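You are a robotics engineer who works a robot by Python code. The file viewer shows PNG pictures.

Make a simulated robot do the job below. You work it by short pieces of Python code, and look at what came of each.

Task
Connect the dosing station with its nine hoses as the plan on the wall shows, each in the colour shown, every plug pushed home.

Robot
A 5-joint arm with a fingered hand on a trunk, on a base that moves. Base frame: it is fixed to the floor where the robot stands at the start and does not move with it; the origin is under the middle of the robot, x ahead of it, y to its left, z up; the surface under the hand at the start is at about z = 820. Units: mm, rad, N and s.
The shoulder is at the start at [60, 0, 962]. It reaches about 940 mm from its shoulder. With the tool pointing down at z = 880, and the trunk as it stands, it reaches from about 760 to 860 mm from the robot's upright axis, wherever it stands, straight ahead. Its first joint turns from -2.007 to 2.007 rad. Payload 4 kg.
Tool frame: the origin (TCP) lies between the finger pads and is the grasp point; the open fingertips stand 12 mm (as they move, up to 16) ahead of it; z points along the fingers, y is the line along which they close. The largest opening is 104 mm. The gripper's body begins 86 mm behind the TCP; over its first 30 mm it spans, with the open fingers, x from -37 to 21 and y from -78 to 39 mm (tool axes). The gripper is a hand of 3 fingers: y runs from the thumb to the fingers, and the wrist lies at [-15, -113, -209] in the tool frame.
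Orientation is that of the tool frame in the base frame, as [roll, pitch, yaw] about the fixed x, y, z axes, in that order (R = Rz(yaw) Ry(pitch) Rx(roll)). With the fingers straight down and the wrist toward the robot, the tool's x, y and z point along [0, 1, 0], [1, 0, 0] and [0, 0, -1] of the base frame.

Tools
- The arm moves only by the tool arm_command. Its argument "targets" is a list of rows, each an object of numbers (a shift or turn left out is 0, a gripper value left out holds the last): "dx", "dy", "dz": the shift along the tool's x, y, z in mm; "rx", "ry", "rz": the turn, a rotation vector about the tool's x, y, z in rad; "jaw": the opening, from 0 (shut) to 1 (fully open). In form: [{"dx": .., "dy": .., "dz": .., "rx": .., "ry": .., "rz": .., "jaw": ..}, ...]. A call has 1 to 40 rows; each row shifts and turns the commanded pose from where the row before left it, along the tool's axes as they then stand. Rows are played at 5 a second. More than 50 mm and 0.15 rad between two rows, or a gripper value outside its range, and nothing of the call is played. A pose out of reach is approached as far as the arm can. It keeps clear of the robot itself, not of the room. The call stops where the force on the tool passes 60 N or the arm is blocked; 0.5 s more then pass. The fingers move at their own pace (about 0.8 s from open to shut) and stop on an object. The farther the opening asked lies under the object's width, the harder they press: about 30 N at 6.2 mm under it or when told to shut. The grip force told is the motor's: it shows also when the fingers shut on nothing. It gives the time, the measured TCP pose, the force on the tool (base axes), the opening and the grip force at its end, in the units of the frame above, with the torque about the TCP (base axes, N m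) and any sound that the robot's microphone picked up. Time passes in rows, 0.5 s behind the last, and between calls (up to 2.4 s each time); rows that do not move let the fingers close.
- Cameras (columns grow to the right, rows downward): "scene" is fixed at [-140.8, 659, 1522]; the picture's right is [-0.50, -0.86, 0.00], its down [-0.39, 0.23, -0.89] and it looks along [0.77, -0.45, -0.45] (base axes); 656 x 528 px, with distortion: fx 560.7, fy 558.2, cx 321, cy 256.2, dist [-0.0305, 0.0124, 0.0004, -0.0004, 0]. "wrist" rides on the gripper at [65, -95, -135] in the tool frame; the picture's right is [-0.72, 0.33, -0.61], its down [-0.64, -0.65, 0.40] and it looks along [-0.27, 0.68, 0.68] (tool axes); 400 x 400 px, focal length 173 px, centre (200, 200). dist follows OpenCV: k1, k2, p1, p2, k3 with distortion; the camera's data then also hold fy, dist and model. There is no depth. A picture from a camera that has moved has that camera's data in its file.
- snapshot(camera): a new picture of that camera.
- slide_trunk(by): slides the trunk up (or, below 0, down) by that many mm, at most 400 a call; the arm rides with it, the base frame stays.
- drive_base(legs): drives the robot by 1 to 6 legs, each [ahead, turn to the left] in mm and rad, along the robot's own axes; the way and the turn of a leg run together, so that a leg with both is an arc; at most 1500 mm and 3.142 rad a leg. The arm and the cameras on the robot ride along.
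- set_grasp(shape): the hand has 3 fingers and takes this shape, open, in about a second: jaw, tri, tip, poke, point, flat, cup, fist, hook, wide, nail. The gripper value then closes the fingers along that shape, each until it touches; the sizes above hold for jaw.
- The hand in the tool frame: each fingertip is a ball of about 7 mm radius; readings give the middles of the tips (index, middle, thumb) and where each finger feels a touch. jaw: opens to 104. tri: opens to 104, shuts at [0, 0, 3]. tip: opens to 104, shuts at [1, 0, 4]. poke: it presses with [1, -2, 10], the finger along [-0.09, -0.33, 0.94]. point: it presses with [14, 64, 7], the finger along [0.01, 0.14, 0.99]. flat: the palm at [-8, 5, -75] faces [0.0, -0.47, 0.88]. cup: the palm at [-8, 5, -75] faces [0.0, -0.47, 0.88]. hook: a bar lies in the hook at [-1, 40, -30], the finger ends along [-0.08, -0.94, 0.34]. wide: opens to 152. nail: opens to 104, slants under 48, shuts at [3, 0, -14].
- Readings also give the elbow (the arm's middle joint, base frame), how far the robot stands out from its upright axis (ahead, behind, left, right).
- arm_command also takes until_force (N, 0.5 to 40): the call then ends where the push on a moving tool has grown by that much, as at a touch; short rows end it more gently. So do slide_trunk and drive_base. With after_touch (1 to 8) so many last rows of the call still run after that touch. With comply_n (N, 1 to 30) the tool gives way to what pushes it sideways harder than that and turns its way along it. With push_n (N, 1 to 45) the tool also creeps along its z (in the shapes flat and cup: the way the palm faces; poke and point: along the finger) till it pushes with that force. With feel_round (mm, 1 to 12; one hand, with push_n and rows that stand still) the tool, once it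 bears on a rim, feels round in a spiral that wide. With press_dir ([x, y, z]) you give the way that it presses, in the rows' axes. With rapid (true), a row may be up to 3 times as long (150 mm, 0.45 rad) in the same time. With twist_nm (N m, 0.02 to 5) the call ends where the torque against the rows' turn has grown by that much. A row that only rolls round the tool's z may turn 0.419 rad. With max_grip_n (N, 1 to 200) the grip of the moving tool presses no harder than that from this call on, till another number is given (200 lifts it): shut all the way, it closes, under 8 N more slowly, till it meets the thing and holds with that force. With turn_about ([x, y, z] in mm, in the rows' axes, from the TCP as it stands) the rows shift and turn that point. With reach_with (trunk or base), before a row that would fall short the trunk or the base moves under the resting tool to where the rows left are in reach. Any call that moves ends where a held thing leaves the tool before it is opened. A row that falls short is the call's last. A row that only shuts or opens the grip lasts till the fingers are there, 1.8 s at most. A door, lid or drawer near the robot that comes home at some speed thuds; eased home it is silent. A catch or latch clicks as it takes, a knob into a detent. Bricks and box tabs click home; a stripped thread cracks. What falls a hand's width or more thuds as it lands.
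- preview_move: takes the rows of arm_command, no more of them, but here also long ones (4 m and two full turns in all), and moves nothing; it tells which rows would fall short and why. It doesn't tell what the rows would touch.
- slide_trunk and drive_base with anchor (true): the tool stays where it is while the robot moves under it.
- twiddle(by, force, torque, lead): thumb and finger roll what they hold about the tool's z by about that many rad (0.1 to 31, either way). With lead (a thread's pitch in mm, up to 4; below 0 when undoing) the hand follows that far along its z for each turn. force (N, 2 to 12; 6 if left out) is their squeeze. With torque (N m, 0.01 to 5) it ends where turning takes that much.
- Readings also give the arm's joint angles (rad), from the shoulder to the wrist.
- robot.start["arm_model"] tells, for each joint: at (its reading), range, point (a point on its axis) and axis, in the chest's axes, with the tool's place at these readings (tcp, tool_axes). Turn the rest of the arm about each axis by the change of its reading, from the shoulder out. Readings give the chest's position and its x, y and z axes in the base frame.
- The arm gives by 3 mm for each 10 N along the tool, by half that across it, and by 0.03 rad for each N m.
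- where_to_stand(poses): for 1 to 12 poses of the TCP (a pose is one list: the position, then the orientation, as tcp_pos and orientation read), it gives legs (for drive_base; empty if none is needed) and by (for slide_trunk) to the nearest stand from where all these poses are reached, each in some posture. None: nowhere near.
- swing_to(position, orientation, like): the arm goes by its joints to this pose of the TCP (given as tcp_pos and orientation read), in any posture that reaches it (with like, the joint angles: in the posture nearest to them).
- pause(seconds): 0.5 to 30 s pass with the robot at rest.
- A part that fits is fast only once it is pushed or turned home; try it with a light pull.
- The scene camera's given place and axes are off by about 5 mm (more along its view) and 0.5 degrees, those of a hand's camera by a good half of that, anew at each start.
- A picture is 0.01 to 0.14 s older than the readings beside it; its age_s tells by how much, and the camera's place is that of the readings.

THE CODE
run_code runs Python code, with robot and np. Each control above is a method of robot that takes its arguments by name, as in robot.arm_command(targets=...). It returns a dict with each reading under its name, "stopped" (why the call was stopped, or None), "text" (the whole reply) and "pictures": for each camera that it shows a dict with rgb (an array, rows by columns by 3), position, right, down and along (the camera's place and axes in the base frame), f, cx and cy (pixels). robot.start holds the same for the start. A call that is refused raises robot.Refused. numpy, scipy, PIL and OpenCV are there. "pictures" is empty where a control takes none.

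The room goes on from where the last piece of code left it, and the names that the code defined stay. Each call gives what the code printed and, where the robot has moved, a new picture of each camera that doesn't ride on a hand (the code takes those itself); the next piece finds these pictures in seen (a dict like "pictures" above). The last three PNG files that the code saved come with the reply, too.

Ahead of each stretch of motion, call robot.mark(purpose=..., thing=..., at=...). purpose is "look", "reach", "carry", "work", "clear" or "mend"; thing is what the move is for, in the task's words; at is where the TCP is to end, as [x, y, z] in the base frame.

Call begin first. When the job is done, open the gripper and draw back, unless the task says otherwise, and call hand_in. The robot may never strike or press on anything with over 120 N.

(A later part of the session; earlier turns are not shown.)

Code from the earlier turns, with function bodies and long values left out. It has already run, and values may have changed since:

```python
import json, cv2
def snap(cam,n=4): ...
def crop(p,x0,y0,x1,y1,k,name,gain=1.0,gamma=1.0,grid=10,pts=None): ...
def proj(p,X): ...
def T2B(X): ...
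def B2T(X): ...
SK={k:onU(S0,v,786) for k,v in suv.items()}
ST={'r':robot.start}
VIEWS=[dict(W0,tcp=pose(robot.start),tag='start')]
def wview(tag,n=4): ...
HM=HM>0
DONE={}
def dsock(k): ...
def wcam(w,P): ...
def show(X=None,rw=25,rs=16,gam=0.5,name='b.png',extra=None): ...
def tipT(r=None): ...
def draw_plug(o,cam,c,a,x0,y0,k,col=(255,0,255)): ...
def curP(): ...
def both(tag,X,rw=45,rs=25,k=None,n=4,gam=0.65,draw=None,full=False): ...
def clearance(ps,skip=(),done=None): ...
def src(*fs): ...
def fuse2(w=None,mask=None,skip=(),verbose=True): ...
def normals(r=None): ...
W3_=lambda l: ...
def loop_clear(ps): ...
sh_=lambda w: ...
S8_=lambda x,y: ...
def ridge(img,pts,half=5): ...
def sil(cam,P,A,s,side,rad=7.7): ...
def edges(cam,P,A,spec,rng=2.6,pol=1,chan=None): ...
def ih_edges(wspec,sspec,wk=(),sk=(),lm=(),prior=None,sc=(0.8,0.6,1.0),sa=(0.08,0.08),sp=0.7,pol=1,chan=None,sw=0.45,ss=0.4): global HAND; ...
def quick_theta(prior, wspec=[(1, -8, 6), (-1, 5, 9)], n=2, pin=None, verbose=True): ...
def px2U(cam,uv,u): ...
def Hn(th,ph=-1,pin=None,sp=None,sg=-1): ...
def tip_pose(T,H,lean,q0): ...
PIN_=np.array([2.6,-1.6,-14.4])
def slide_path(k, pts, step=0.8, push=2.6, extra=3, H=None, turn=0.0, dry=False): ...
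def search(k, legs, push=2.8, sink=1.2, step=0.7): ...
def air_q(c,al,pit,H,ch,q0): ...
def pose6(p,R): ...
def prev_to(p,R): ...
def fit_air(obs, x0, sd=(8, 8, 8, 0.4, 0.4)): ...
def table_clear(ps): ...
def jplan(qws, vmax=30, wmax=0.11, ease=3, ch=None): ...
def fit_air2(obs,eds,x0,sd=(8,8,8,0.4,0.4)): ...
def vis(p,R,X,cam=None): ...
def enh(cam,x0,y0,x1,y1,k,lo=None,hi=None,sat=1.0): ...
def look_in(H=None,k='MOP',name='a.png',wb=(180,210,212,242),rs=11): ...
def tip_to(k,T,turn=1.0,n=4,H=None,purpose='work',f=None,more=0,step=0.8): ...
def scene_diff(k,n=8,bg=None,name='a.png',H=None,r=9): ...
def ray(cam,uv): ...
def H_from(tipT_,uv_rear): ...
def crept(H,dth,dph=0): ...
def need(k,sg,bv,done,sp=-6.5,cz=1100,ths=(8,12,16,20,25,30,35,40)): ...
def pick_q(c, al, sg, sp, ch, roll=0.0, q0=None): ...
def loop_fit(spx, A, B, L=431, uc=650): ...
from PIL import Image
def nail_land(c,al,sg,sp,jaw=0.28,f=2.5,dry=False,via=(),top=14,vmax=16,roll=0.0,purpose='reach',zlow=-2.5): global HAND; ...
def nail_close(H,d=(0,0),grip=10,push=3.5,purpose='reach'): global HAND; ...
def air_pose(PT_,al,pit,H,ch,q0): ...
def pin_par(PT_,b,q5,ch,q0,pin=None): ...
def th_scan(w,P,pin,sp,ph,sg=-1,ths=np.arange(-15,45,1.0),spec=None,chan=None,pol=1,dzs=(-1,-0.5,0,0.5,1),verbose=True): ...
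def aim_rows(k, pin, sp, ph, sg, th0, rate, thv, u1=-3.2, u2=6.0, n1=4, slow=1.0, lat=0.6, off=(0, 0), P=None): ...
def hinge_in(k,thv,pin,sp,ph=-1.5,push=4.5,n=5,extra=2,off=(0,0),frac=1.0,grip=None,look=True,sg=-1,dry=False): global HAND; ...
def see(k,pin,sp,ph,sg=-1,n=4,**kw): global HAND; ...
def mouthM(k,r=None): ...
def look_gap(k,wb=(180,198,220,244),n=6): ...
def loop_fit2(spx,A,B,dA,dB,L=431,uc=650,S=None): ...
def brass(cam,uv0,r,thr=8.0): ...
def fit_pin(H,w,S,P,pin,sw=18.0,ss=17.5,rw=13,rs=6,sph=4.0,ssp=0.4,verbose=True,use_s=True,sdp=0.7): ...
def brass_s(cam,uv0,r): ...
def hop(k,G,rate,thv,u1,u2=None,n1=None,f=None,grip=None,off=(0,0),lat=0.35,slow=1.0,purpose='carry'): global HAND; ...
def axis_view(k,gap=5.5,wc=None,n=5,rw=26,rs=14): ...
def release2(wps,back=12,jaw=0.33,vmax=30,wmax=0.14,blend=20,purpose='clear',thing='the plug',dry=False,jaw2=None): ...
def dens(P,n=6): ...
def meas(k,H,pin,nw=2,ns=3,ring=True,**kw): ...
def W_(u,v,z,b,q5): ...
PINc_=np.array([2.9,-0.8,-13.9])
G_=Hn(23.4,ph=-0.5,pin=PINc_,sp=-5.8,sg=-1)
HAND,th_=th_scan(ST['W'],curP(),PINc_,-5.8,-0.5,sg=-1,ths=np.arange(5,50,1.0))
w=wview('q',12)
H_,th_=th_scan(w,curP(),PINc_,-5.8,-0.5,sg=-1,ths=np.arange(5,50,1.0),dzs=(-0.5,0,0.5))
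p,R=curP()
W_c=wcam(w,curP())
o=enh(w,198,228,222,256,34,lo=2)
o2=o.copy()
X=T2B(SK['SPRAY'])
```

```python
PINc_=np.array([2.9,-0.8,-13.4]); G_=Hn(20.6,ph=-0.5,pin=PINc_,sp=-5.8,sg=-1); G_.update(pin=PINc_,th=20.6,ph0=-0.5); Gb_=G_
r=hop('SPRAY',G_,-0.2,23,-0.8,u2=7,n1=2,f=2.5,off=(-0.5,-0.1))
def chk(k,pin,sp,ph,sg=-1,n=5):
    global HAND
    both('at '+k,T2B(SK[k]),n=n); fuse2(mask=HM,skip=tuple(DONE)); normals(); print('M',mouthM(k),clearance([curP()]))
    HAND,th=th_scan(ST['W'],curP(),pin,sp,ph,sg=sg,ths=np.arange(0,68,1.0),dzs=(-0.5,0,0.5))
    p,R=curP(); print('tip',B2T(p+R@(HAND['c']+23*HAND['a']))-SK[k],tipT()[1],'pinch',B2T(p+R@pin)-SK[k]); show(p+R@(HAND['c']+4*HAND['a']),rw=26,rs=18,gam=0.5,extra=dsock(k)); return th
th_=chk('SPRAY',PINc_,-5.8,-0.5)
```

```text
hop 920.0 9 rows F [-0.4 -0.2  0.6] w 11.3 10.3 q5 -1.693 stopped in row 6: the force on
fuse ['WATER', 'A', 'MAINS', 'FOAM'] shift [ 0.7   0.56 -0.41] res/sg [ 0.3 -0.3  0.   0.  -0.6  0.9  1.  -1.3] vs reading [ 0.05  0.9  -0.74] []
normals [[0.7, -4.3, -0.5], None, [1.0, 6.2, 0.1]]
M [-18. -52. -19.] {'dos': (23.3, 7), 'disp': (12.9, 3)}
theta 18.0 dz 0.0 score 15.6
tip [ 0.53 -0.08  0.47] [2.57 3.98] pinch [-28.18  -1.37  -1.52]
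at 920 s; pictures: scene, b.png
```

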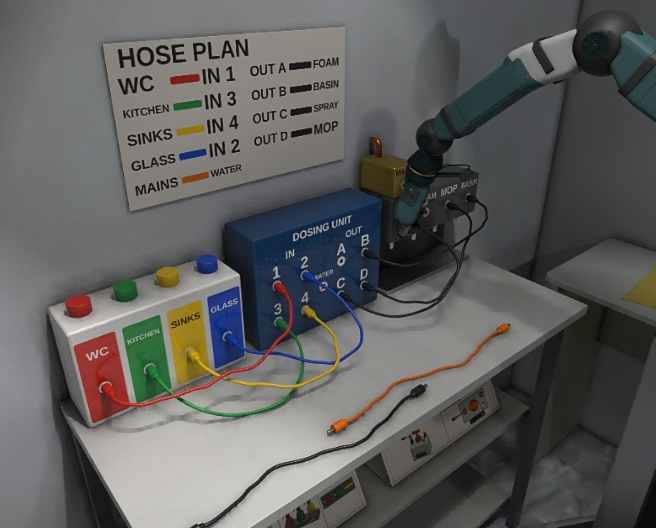

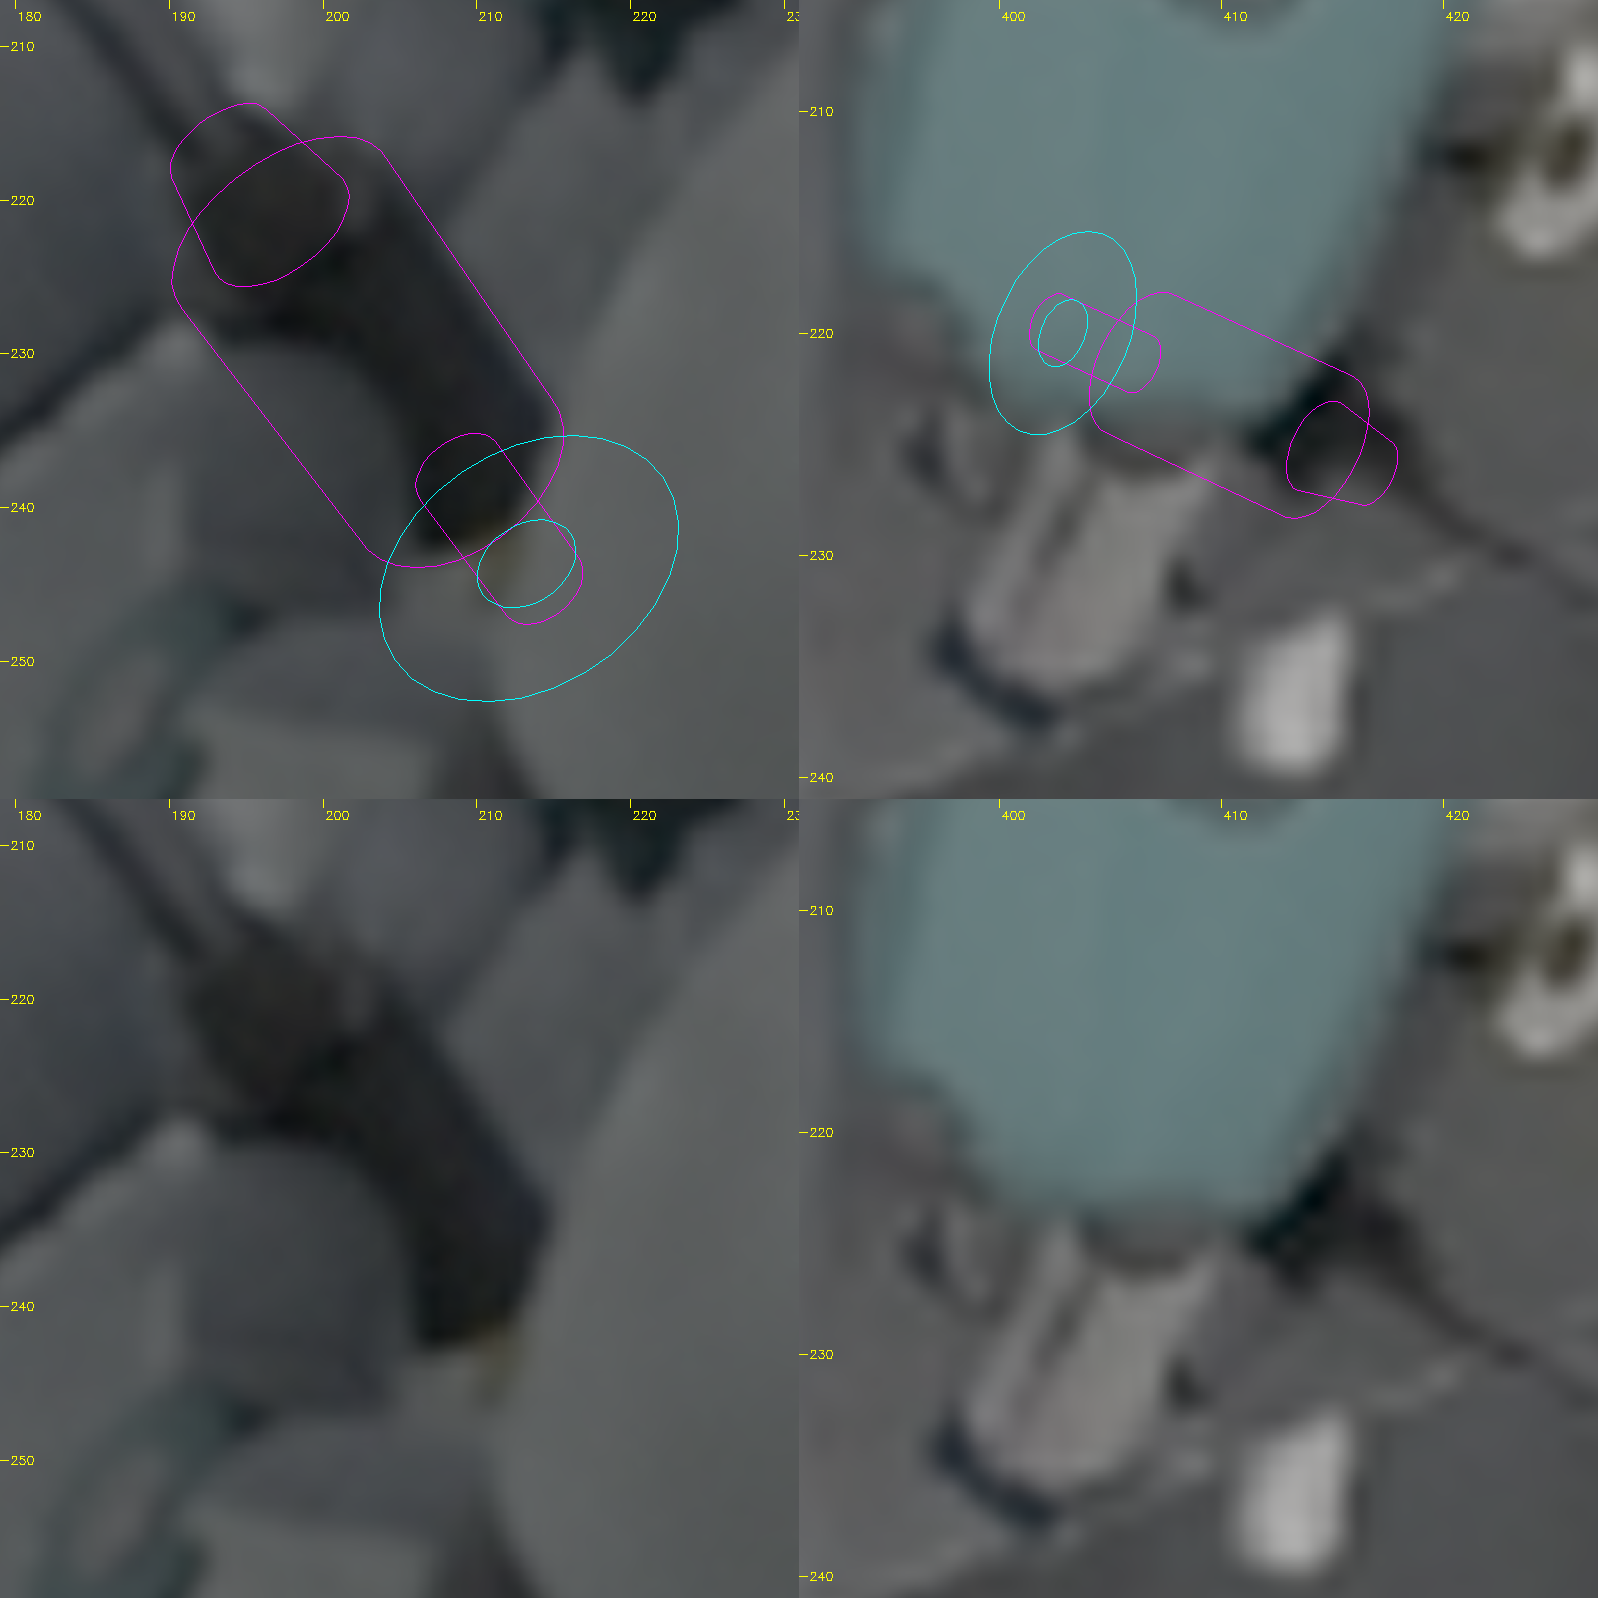

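```python
r=hinge_in('SPRAY',23,PINc_,-5.8,ph=-0.5,push=4.0,n=3,extra=3,frac=0.9,look=False,sg=-1)
th_=chk('SPRAY',PINc_,-5.8,-0.5)
```

```text
pinch [-28.18  -1.37  -1.52] shift [0.   1.24 1.37]
[ 1.46  0.87  1.4   0.55 -1.69] 0.001 {'dos': (20.4, 7), 'disp': (10.0, 3)}
t 921.5 stop None tcpT [ 744.1  -244.21 1001.3 ] F_T [-4.24  0.05 -2.3 ] Tq [-0.   -0.01  0.05] w 11.2 gf 16.7 tips [[2.9, 11.8, -13.6], [-8.3, -2.4, -59.2], [1.8, -14.8, -15.2]] q [ 1.46  0.87  1.4   0.56 -1.69] base [ 105.   -346.04] 90.8 cz 1239.0 {'mean force': [-3.68, -0.11, -2.0], 'touch': [[2.3, 7.1, -13.3], None, [2.1, -9.0, -14.9]], "joints allow a turn about the tool's z of": [0.349, 0.0]}
normals [[-0.6, -4.7, 0.3], None, [0.3, 5.8, 0.3]]
HEARD None
fuse ['WATER', 'A', 'MAINS', 'FOAM'] shift [ 1.45  0.34 -0.32] res/sg [-0.5  0.2  0.7 -0.3 -0.6  0.9  1.2 -1.1] vs reading [ 1.55  0.63 -0.66] []
normals [[-0.6, -4.7, 0.3], None, [0.3, 5.8, 0.3]]
M [ 13. -15.  23.] {'dos': (23.1, 7), 'disp': (13.0, 3)}
theta 23.8 dz -0.5 score 15.4
tip [ 0.28 -0.17 -0.38] [-0.94 -0.83] pinch [-28.33   0.03  -0.33]
at 922 s; pictures: scene, b.png
```

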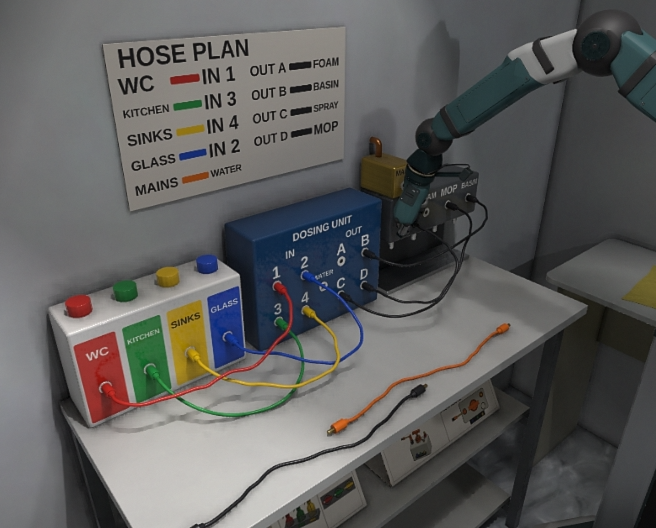

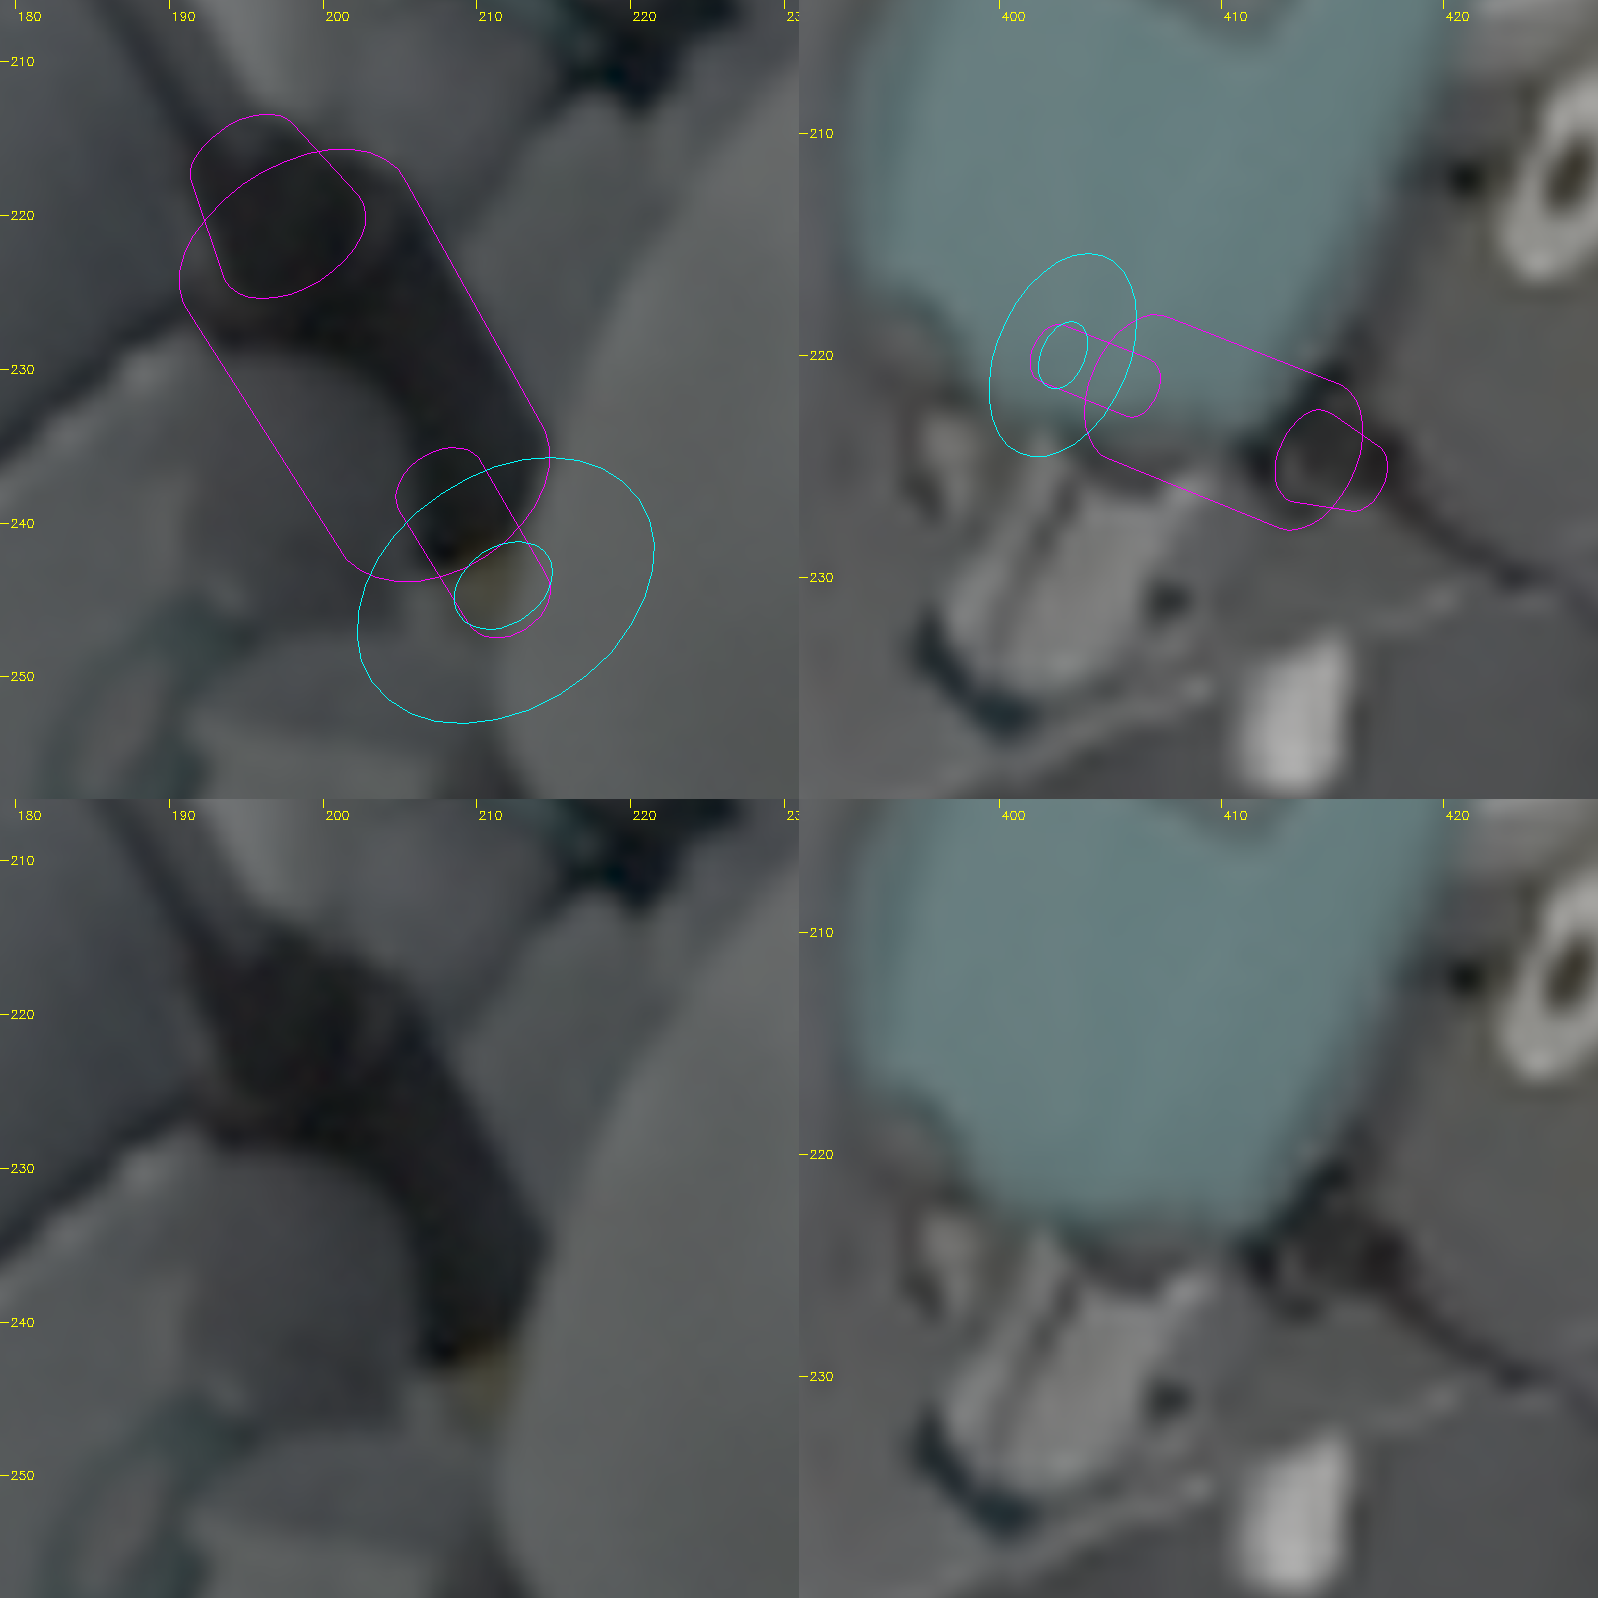

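```python
ok_=search('SPRAY',[(0,-1.6),(0,-1.3)],push=2.6,sink=1.2,step=0.55)
th_=chk('SPRAY',PINc_,-5.8,-0.5)
```

```text
922.6 tip [-1.26 -1.92 -0.57] sunk 0.02 F [-1.94 -0.1  -0.2 ] w 10.8 8.0 None
923.8 tip [ 1.46 -1.33 -0.57] sunk 2.75 F [-1.94 -0.1  -1.4 ] w 10.7 13.0 None
fuse ['WATER', 'A', 'MAINS', 'FOAM'] shift [ 0.53  0.57 -1.82] res/sg [-0.2 -0.4 -0.1  0.1 -0.5  1.   1.1 -1.9] vs reading [-0.48  1.07 -2.51] []
normals [[0.1, -3.9, 0.3], None, [0.7, 7.2, -0.5]]
M [ 14. -25.   0.] {'dos': (22.4, 7), 'disp': (12.3, 3)}
theta 15.4 dz 0.5 score 16.3
tip [ 1.15  1.71 -0.44] [4.09 6.01] pinch [-27.61  -0.05  -3.09]
at 924 s; pictures: scene, b.png
```

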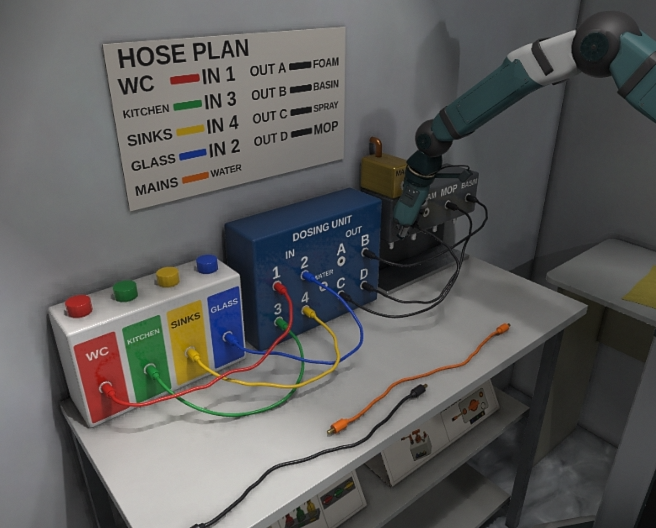

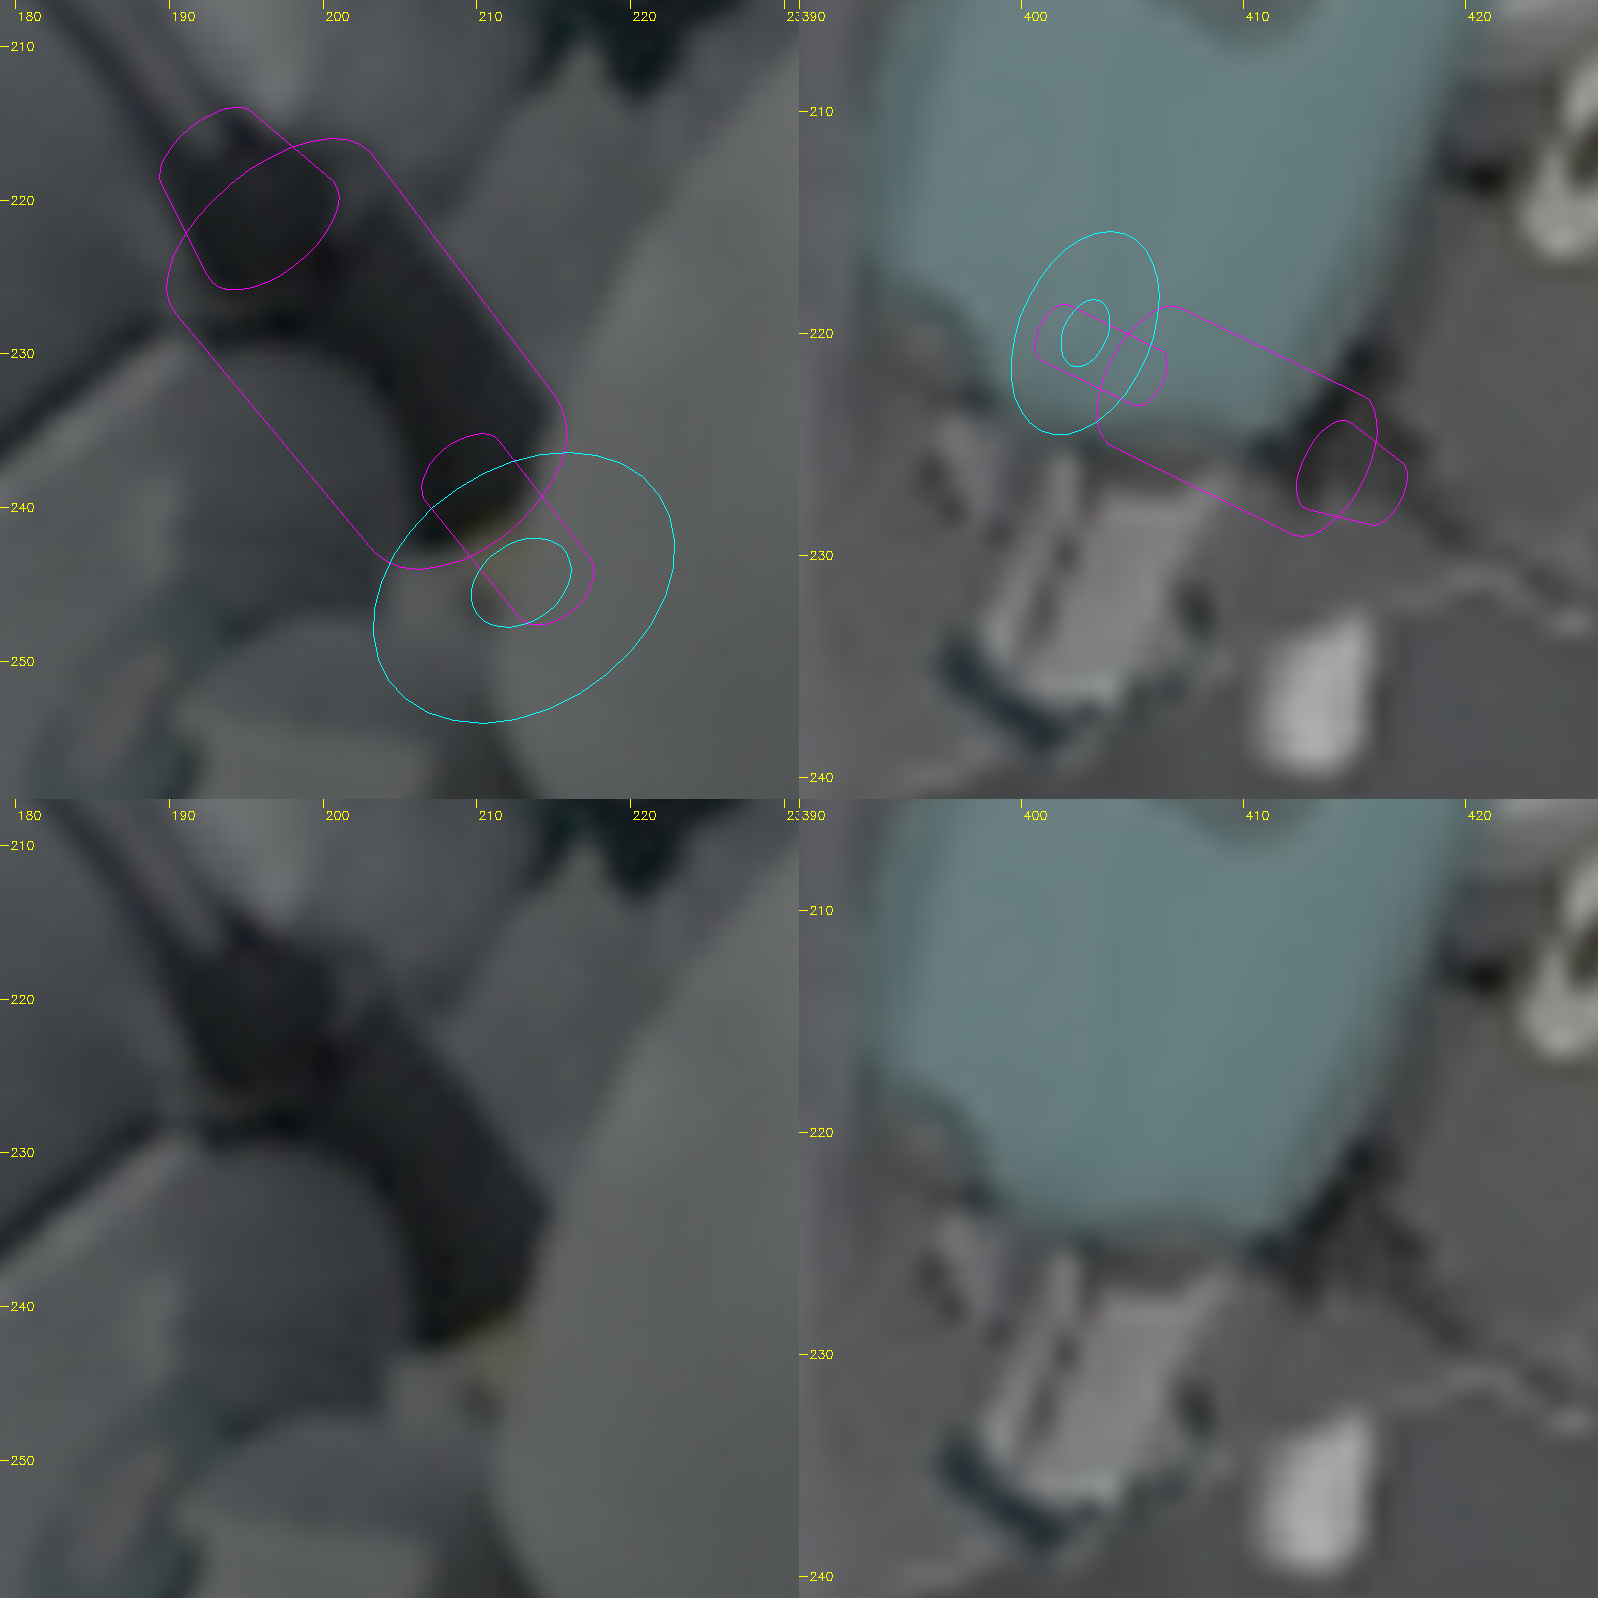

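```python
print([(v.get('tag'),v['r']['t'] if 'r' in v else None) for v in VIEWS[-9:]] if isinstance(VIEWS,list) else list(VIEWS.keys())[-9:]); print(VIEWS[-1].keys())
w=wview('q',16); w['P']=curP()
sel_=[VIEWS[-5],VIEWS[-4],VIEWS[-3],VIEWS[-1]]; ims=[]
for v in sel_:
    im=v['rgb'][232:254,200:220].astype(float); im=np.clip((im-25)/(110-25),0,1)*255; o=cv2.resize(im.astype(np.uint8),None,fx=24,fy=24,interpolation=cv2.INTER_CUBIC); o2=o.copy()
    if 'P' in v: dsock('SPRAY')(o2,wcam(v,v['P']),199.5,231.5,24)
    ims.append(np.vstack([o,o2]))
Image.fromarray(np.hstack(ims)).save('a.png'); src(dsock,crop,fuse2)
```

```text
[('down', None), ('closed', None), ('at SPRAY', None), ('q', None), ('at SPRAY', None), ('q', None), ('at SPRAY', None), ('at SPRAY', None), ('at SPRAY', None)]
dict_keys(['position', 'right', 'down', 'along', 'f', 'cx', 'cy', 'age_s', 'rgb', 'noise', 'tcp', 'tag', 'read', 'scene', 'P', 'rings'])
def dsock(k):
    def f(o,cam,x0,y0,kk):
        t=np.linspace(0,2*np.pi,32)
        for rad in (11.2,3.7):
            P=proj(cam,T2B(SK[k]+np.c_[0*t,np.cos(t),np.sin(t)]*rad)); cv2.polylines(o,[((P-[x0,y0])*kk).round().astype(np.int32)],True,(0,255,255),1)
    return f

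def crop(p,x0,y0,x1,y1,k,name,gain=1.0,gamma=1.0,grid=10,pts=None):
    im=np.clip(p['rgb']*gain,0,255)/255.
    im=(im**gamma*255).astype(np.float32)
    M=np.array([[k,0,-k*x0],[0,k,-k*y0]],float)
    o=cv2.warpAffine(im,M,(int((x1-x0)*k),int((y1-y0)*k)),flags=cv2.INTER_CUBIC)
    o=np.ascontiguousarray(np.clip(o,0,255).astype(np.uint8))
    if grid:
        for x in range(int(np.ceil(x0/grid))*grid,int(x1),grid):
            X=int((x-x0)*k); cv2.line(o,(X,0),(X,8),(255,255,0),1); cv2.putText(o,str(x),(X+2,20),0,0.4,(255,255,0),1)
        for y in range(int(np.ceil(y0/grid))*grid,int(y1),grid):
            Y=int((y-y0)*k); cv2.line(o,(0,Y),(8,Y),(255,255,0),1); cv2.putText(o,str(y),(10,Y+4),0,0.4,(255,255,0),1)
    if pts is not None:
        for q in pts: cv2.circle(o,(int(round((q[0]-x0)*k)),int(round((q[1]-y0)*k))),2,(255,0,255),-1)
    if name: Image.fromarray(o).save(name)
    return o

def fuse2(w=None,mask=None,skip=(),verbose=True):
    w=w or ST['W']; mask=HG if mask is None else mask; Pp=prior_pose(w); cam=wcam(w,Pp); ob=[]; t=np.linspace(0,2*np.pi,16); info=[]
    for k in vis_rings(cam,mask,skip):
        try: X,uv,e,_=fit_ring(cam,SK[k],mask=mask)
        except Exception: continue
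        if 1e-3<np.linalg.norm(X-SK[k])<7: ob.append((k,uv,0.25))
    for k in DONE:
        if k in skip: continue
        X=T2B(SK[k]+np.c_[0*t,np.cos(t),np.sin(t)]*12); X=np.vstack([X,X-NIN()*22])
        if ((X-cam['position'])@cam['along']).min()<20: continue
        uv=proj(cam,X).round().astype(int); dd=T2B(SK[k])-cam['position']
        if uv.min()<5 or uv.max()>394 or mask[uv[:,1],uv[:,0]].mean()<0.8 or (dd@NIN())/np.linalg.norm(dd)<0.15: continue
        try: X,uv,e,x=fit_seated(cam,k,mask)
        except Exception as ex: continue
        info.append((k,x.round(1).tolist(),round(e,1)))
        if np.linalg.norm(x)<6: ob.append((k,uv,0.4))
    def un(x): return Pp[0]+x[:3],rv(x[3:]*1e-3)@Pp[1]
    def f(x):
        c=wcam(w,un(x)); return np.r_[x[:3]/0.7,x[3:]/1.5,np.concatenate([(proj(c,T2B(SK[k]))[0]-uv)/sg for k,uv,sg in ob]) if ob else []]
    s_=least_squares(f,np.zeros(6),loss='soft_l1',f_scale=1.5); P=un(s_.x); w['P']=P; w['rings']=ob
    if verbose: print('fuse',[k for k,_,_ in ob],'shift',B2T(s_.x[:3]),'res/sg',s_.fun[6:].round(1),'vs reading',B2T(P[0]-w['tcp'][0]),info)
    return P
at 924 s; pictures: a.png
```

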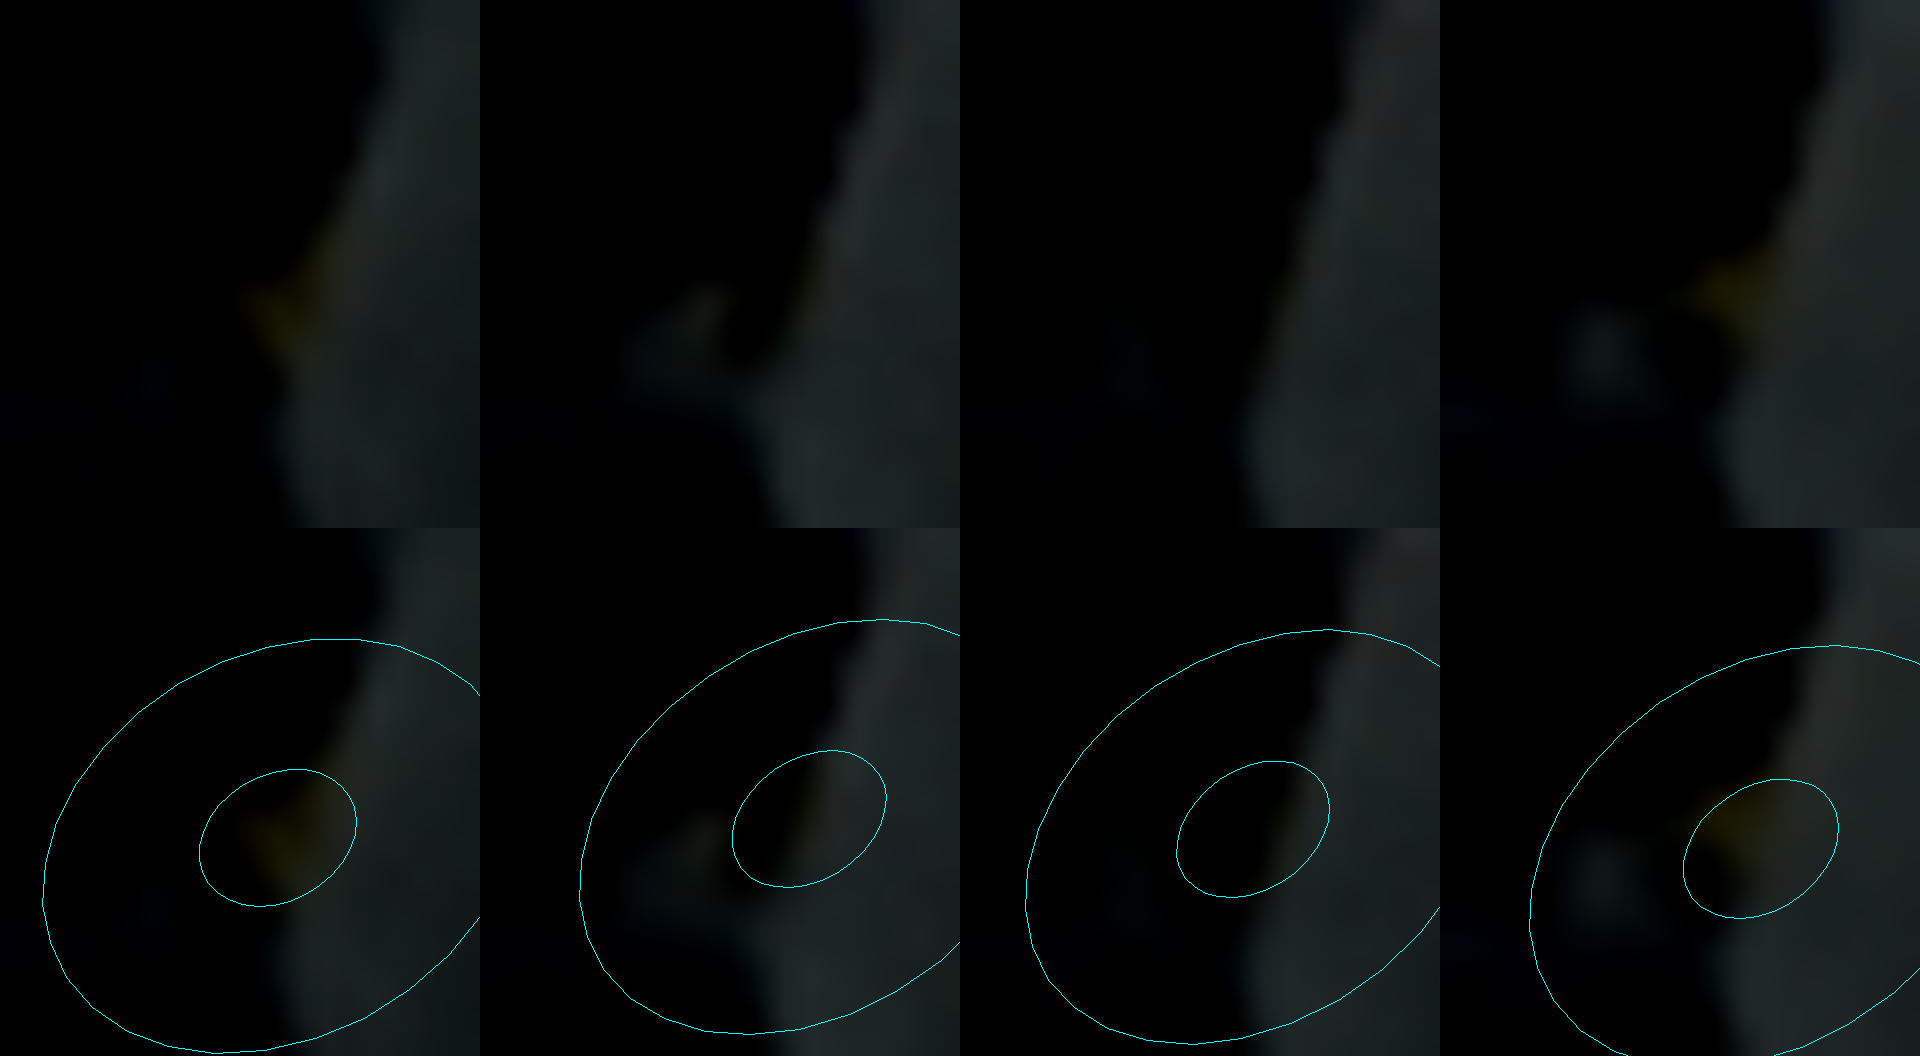

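```python
ims=[]
for v in sel_:
    im=v['rgb'].astype(np.float32); im=np.clip((im-6)/(38-6),0,1)*255; o=cv2.warpAffine(im,np.array([[24,0,-24*200.],[0,24,-24*232.]]),(480,528),flags=cv2.INTER_CUBIC).clip(0,255).astype(np.uint8); o2=o.copy()
    dsock('SPRAY')(o2,wcam(v,v['P']),200,232,24); ims.append(np.vstack([o,o2]))
Image.fromarray(np.hstack(ims)).save('a.png')
```

```text
at 924 s; pictures: a.png
```

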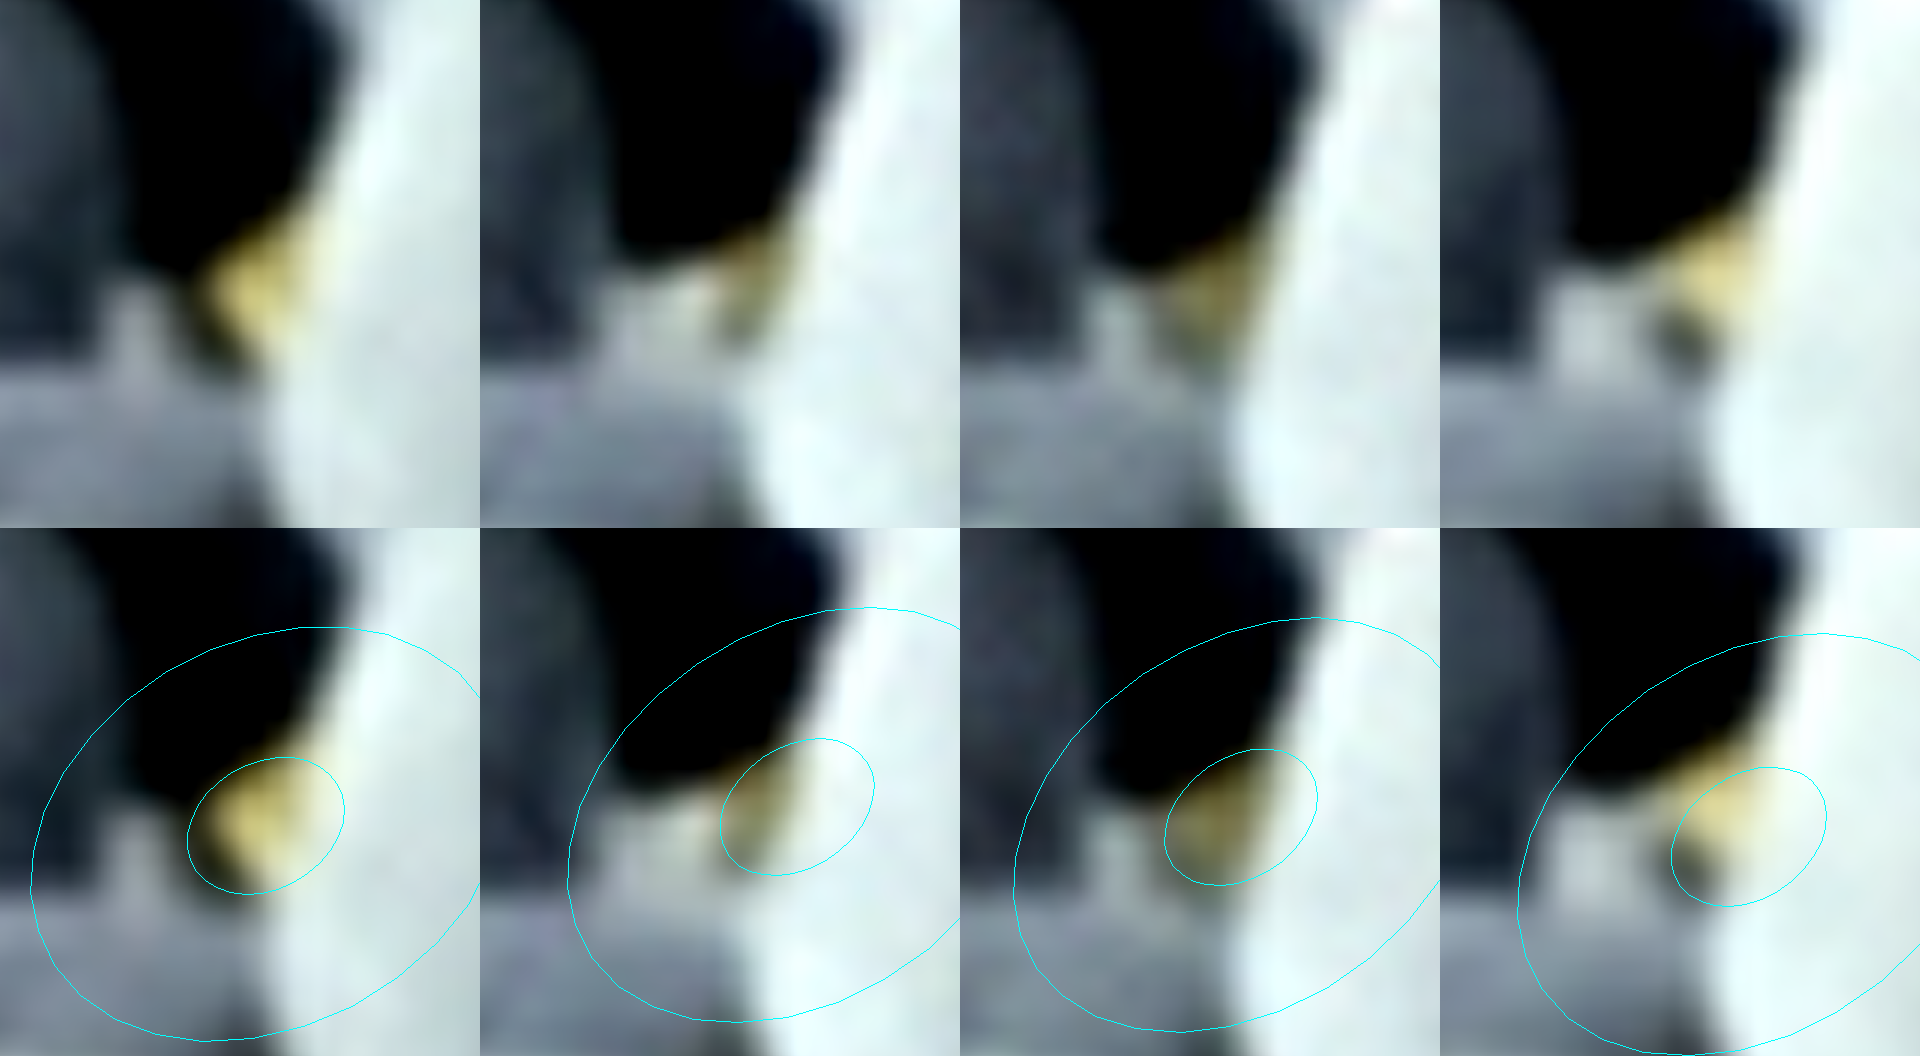

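```python
def mkG(th,pin,sp,ph,sg):
    G=Hn(th,ph=ph,pin=pin,sp=sp,sg=sg); G.update(pin=pin,th=th,ph0=ph); return G
def th_now(k,pin,sp,ph,sg=-1,n=4):
    global HAND
    w=wview('at '+k,n); ST['W']=w; w['scene']=ST['S']=snap('scene',2); fuse2(mask=HM,skip=tuple(DONE),verbose=False)
    H,th=th_scan(w,curP(),pin,sp,ph,sg=sg,ths=np.arange(0,68,1.0),dzs=(-0.5,0,0.5),verbose=False); pin2=H['c']+sp*H['a']; G=mkG(th,pin2,sp,ph,sg); HAND=G
    p,R=curP(); G['tip']=B2T(p+R@(G['c']+23*G['a']))-SK[k]; print('  t',ST['r']['t'],'theta',round(th,1),'pin',pin2.round(1),'tip',G['tip'].round(2),'dir',tipT()[1]); return G
G_=mkG(16,np.array([2.9,-0.8,-13.0]),-5.8,-0.5,-1)
r=hop('SPRAY',G_,0,19,-2.2,n1=2,off=(-0.7,-1.4))
G_=th_now('SPRAY',PINc_,-5.8,-0.5)
r=hop('SPRAY',G_,-0.3,G_['th']+1.5,-1.5,u2=7,n1=1,f=2.5,off=(-0.7,-1.4))
th_=chk('SPRAY',PINc_,-5.8,-0.5)
```

```text
hop 924.7 2 rows F [ 0.5  0.  -0.4] w 10.6 7.7 q5 -1.651 
  t 924.7 theta 15.8 pin [  2.9  -0.8 -13.4] tip [-1.88  0.25 -0.83] dir [1.59 2.54]
  hop 927.0 9 rows F [0.8 0.1 0. ] w 11.1 12.7 q5 -1.639 stopped in row 9: the force on
fuse ['WATER', 'A', 'MAINS', 'FOAM'] shift [ 1.6   0.1  -0.99] res/sg [ 0.1  0.1  0.1  0.1 -0.5  0.8  0.8 -1.5] vs reading [ 1.27  0.65 -1.2 ] []
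normals [[-0.9, -5.2, 0.5], None, [1.6, 4.4, -0.3]]
M [  6. -41.  35.] {'dos': (14.9, 7), 'disp': (7.2, 3), 'mains': (16.2, 79)}
theta 14.9 dz -0.2 score 15.0
tip [ 3.54 -0.91 -0.88] [1.3  1.84] pinch [-25.18  -1.68  -1.96]
at 927 s; pictures: scene, b.png
```

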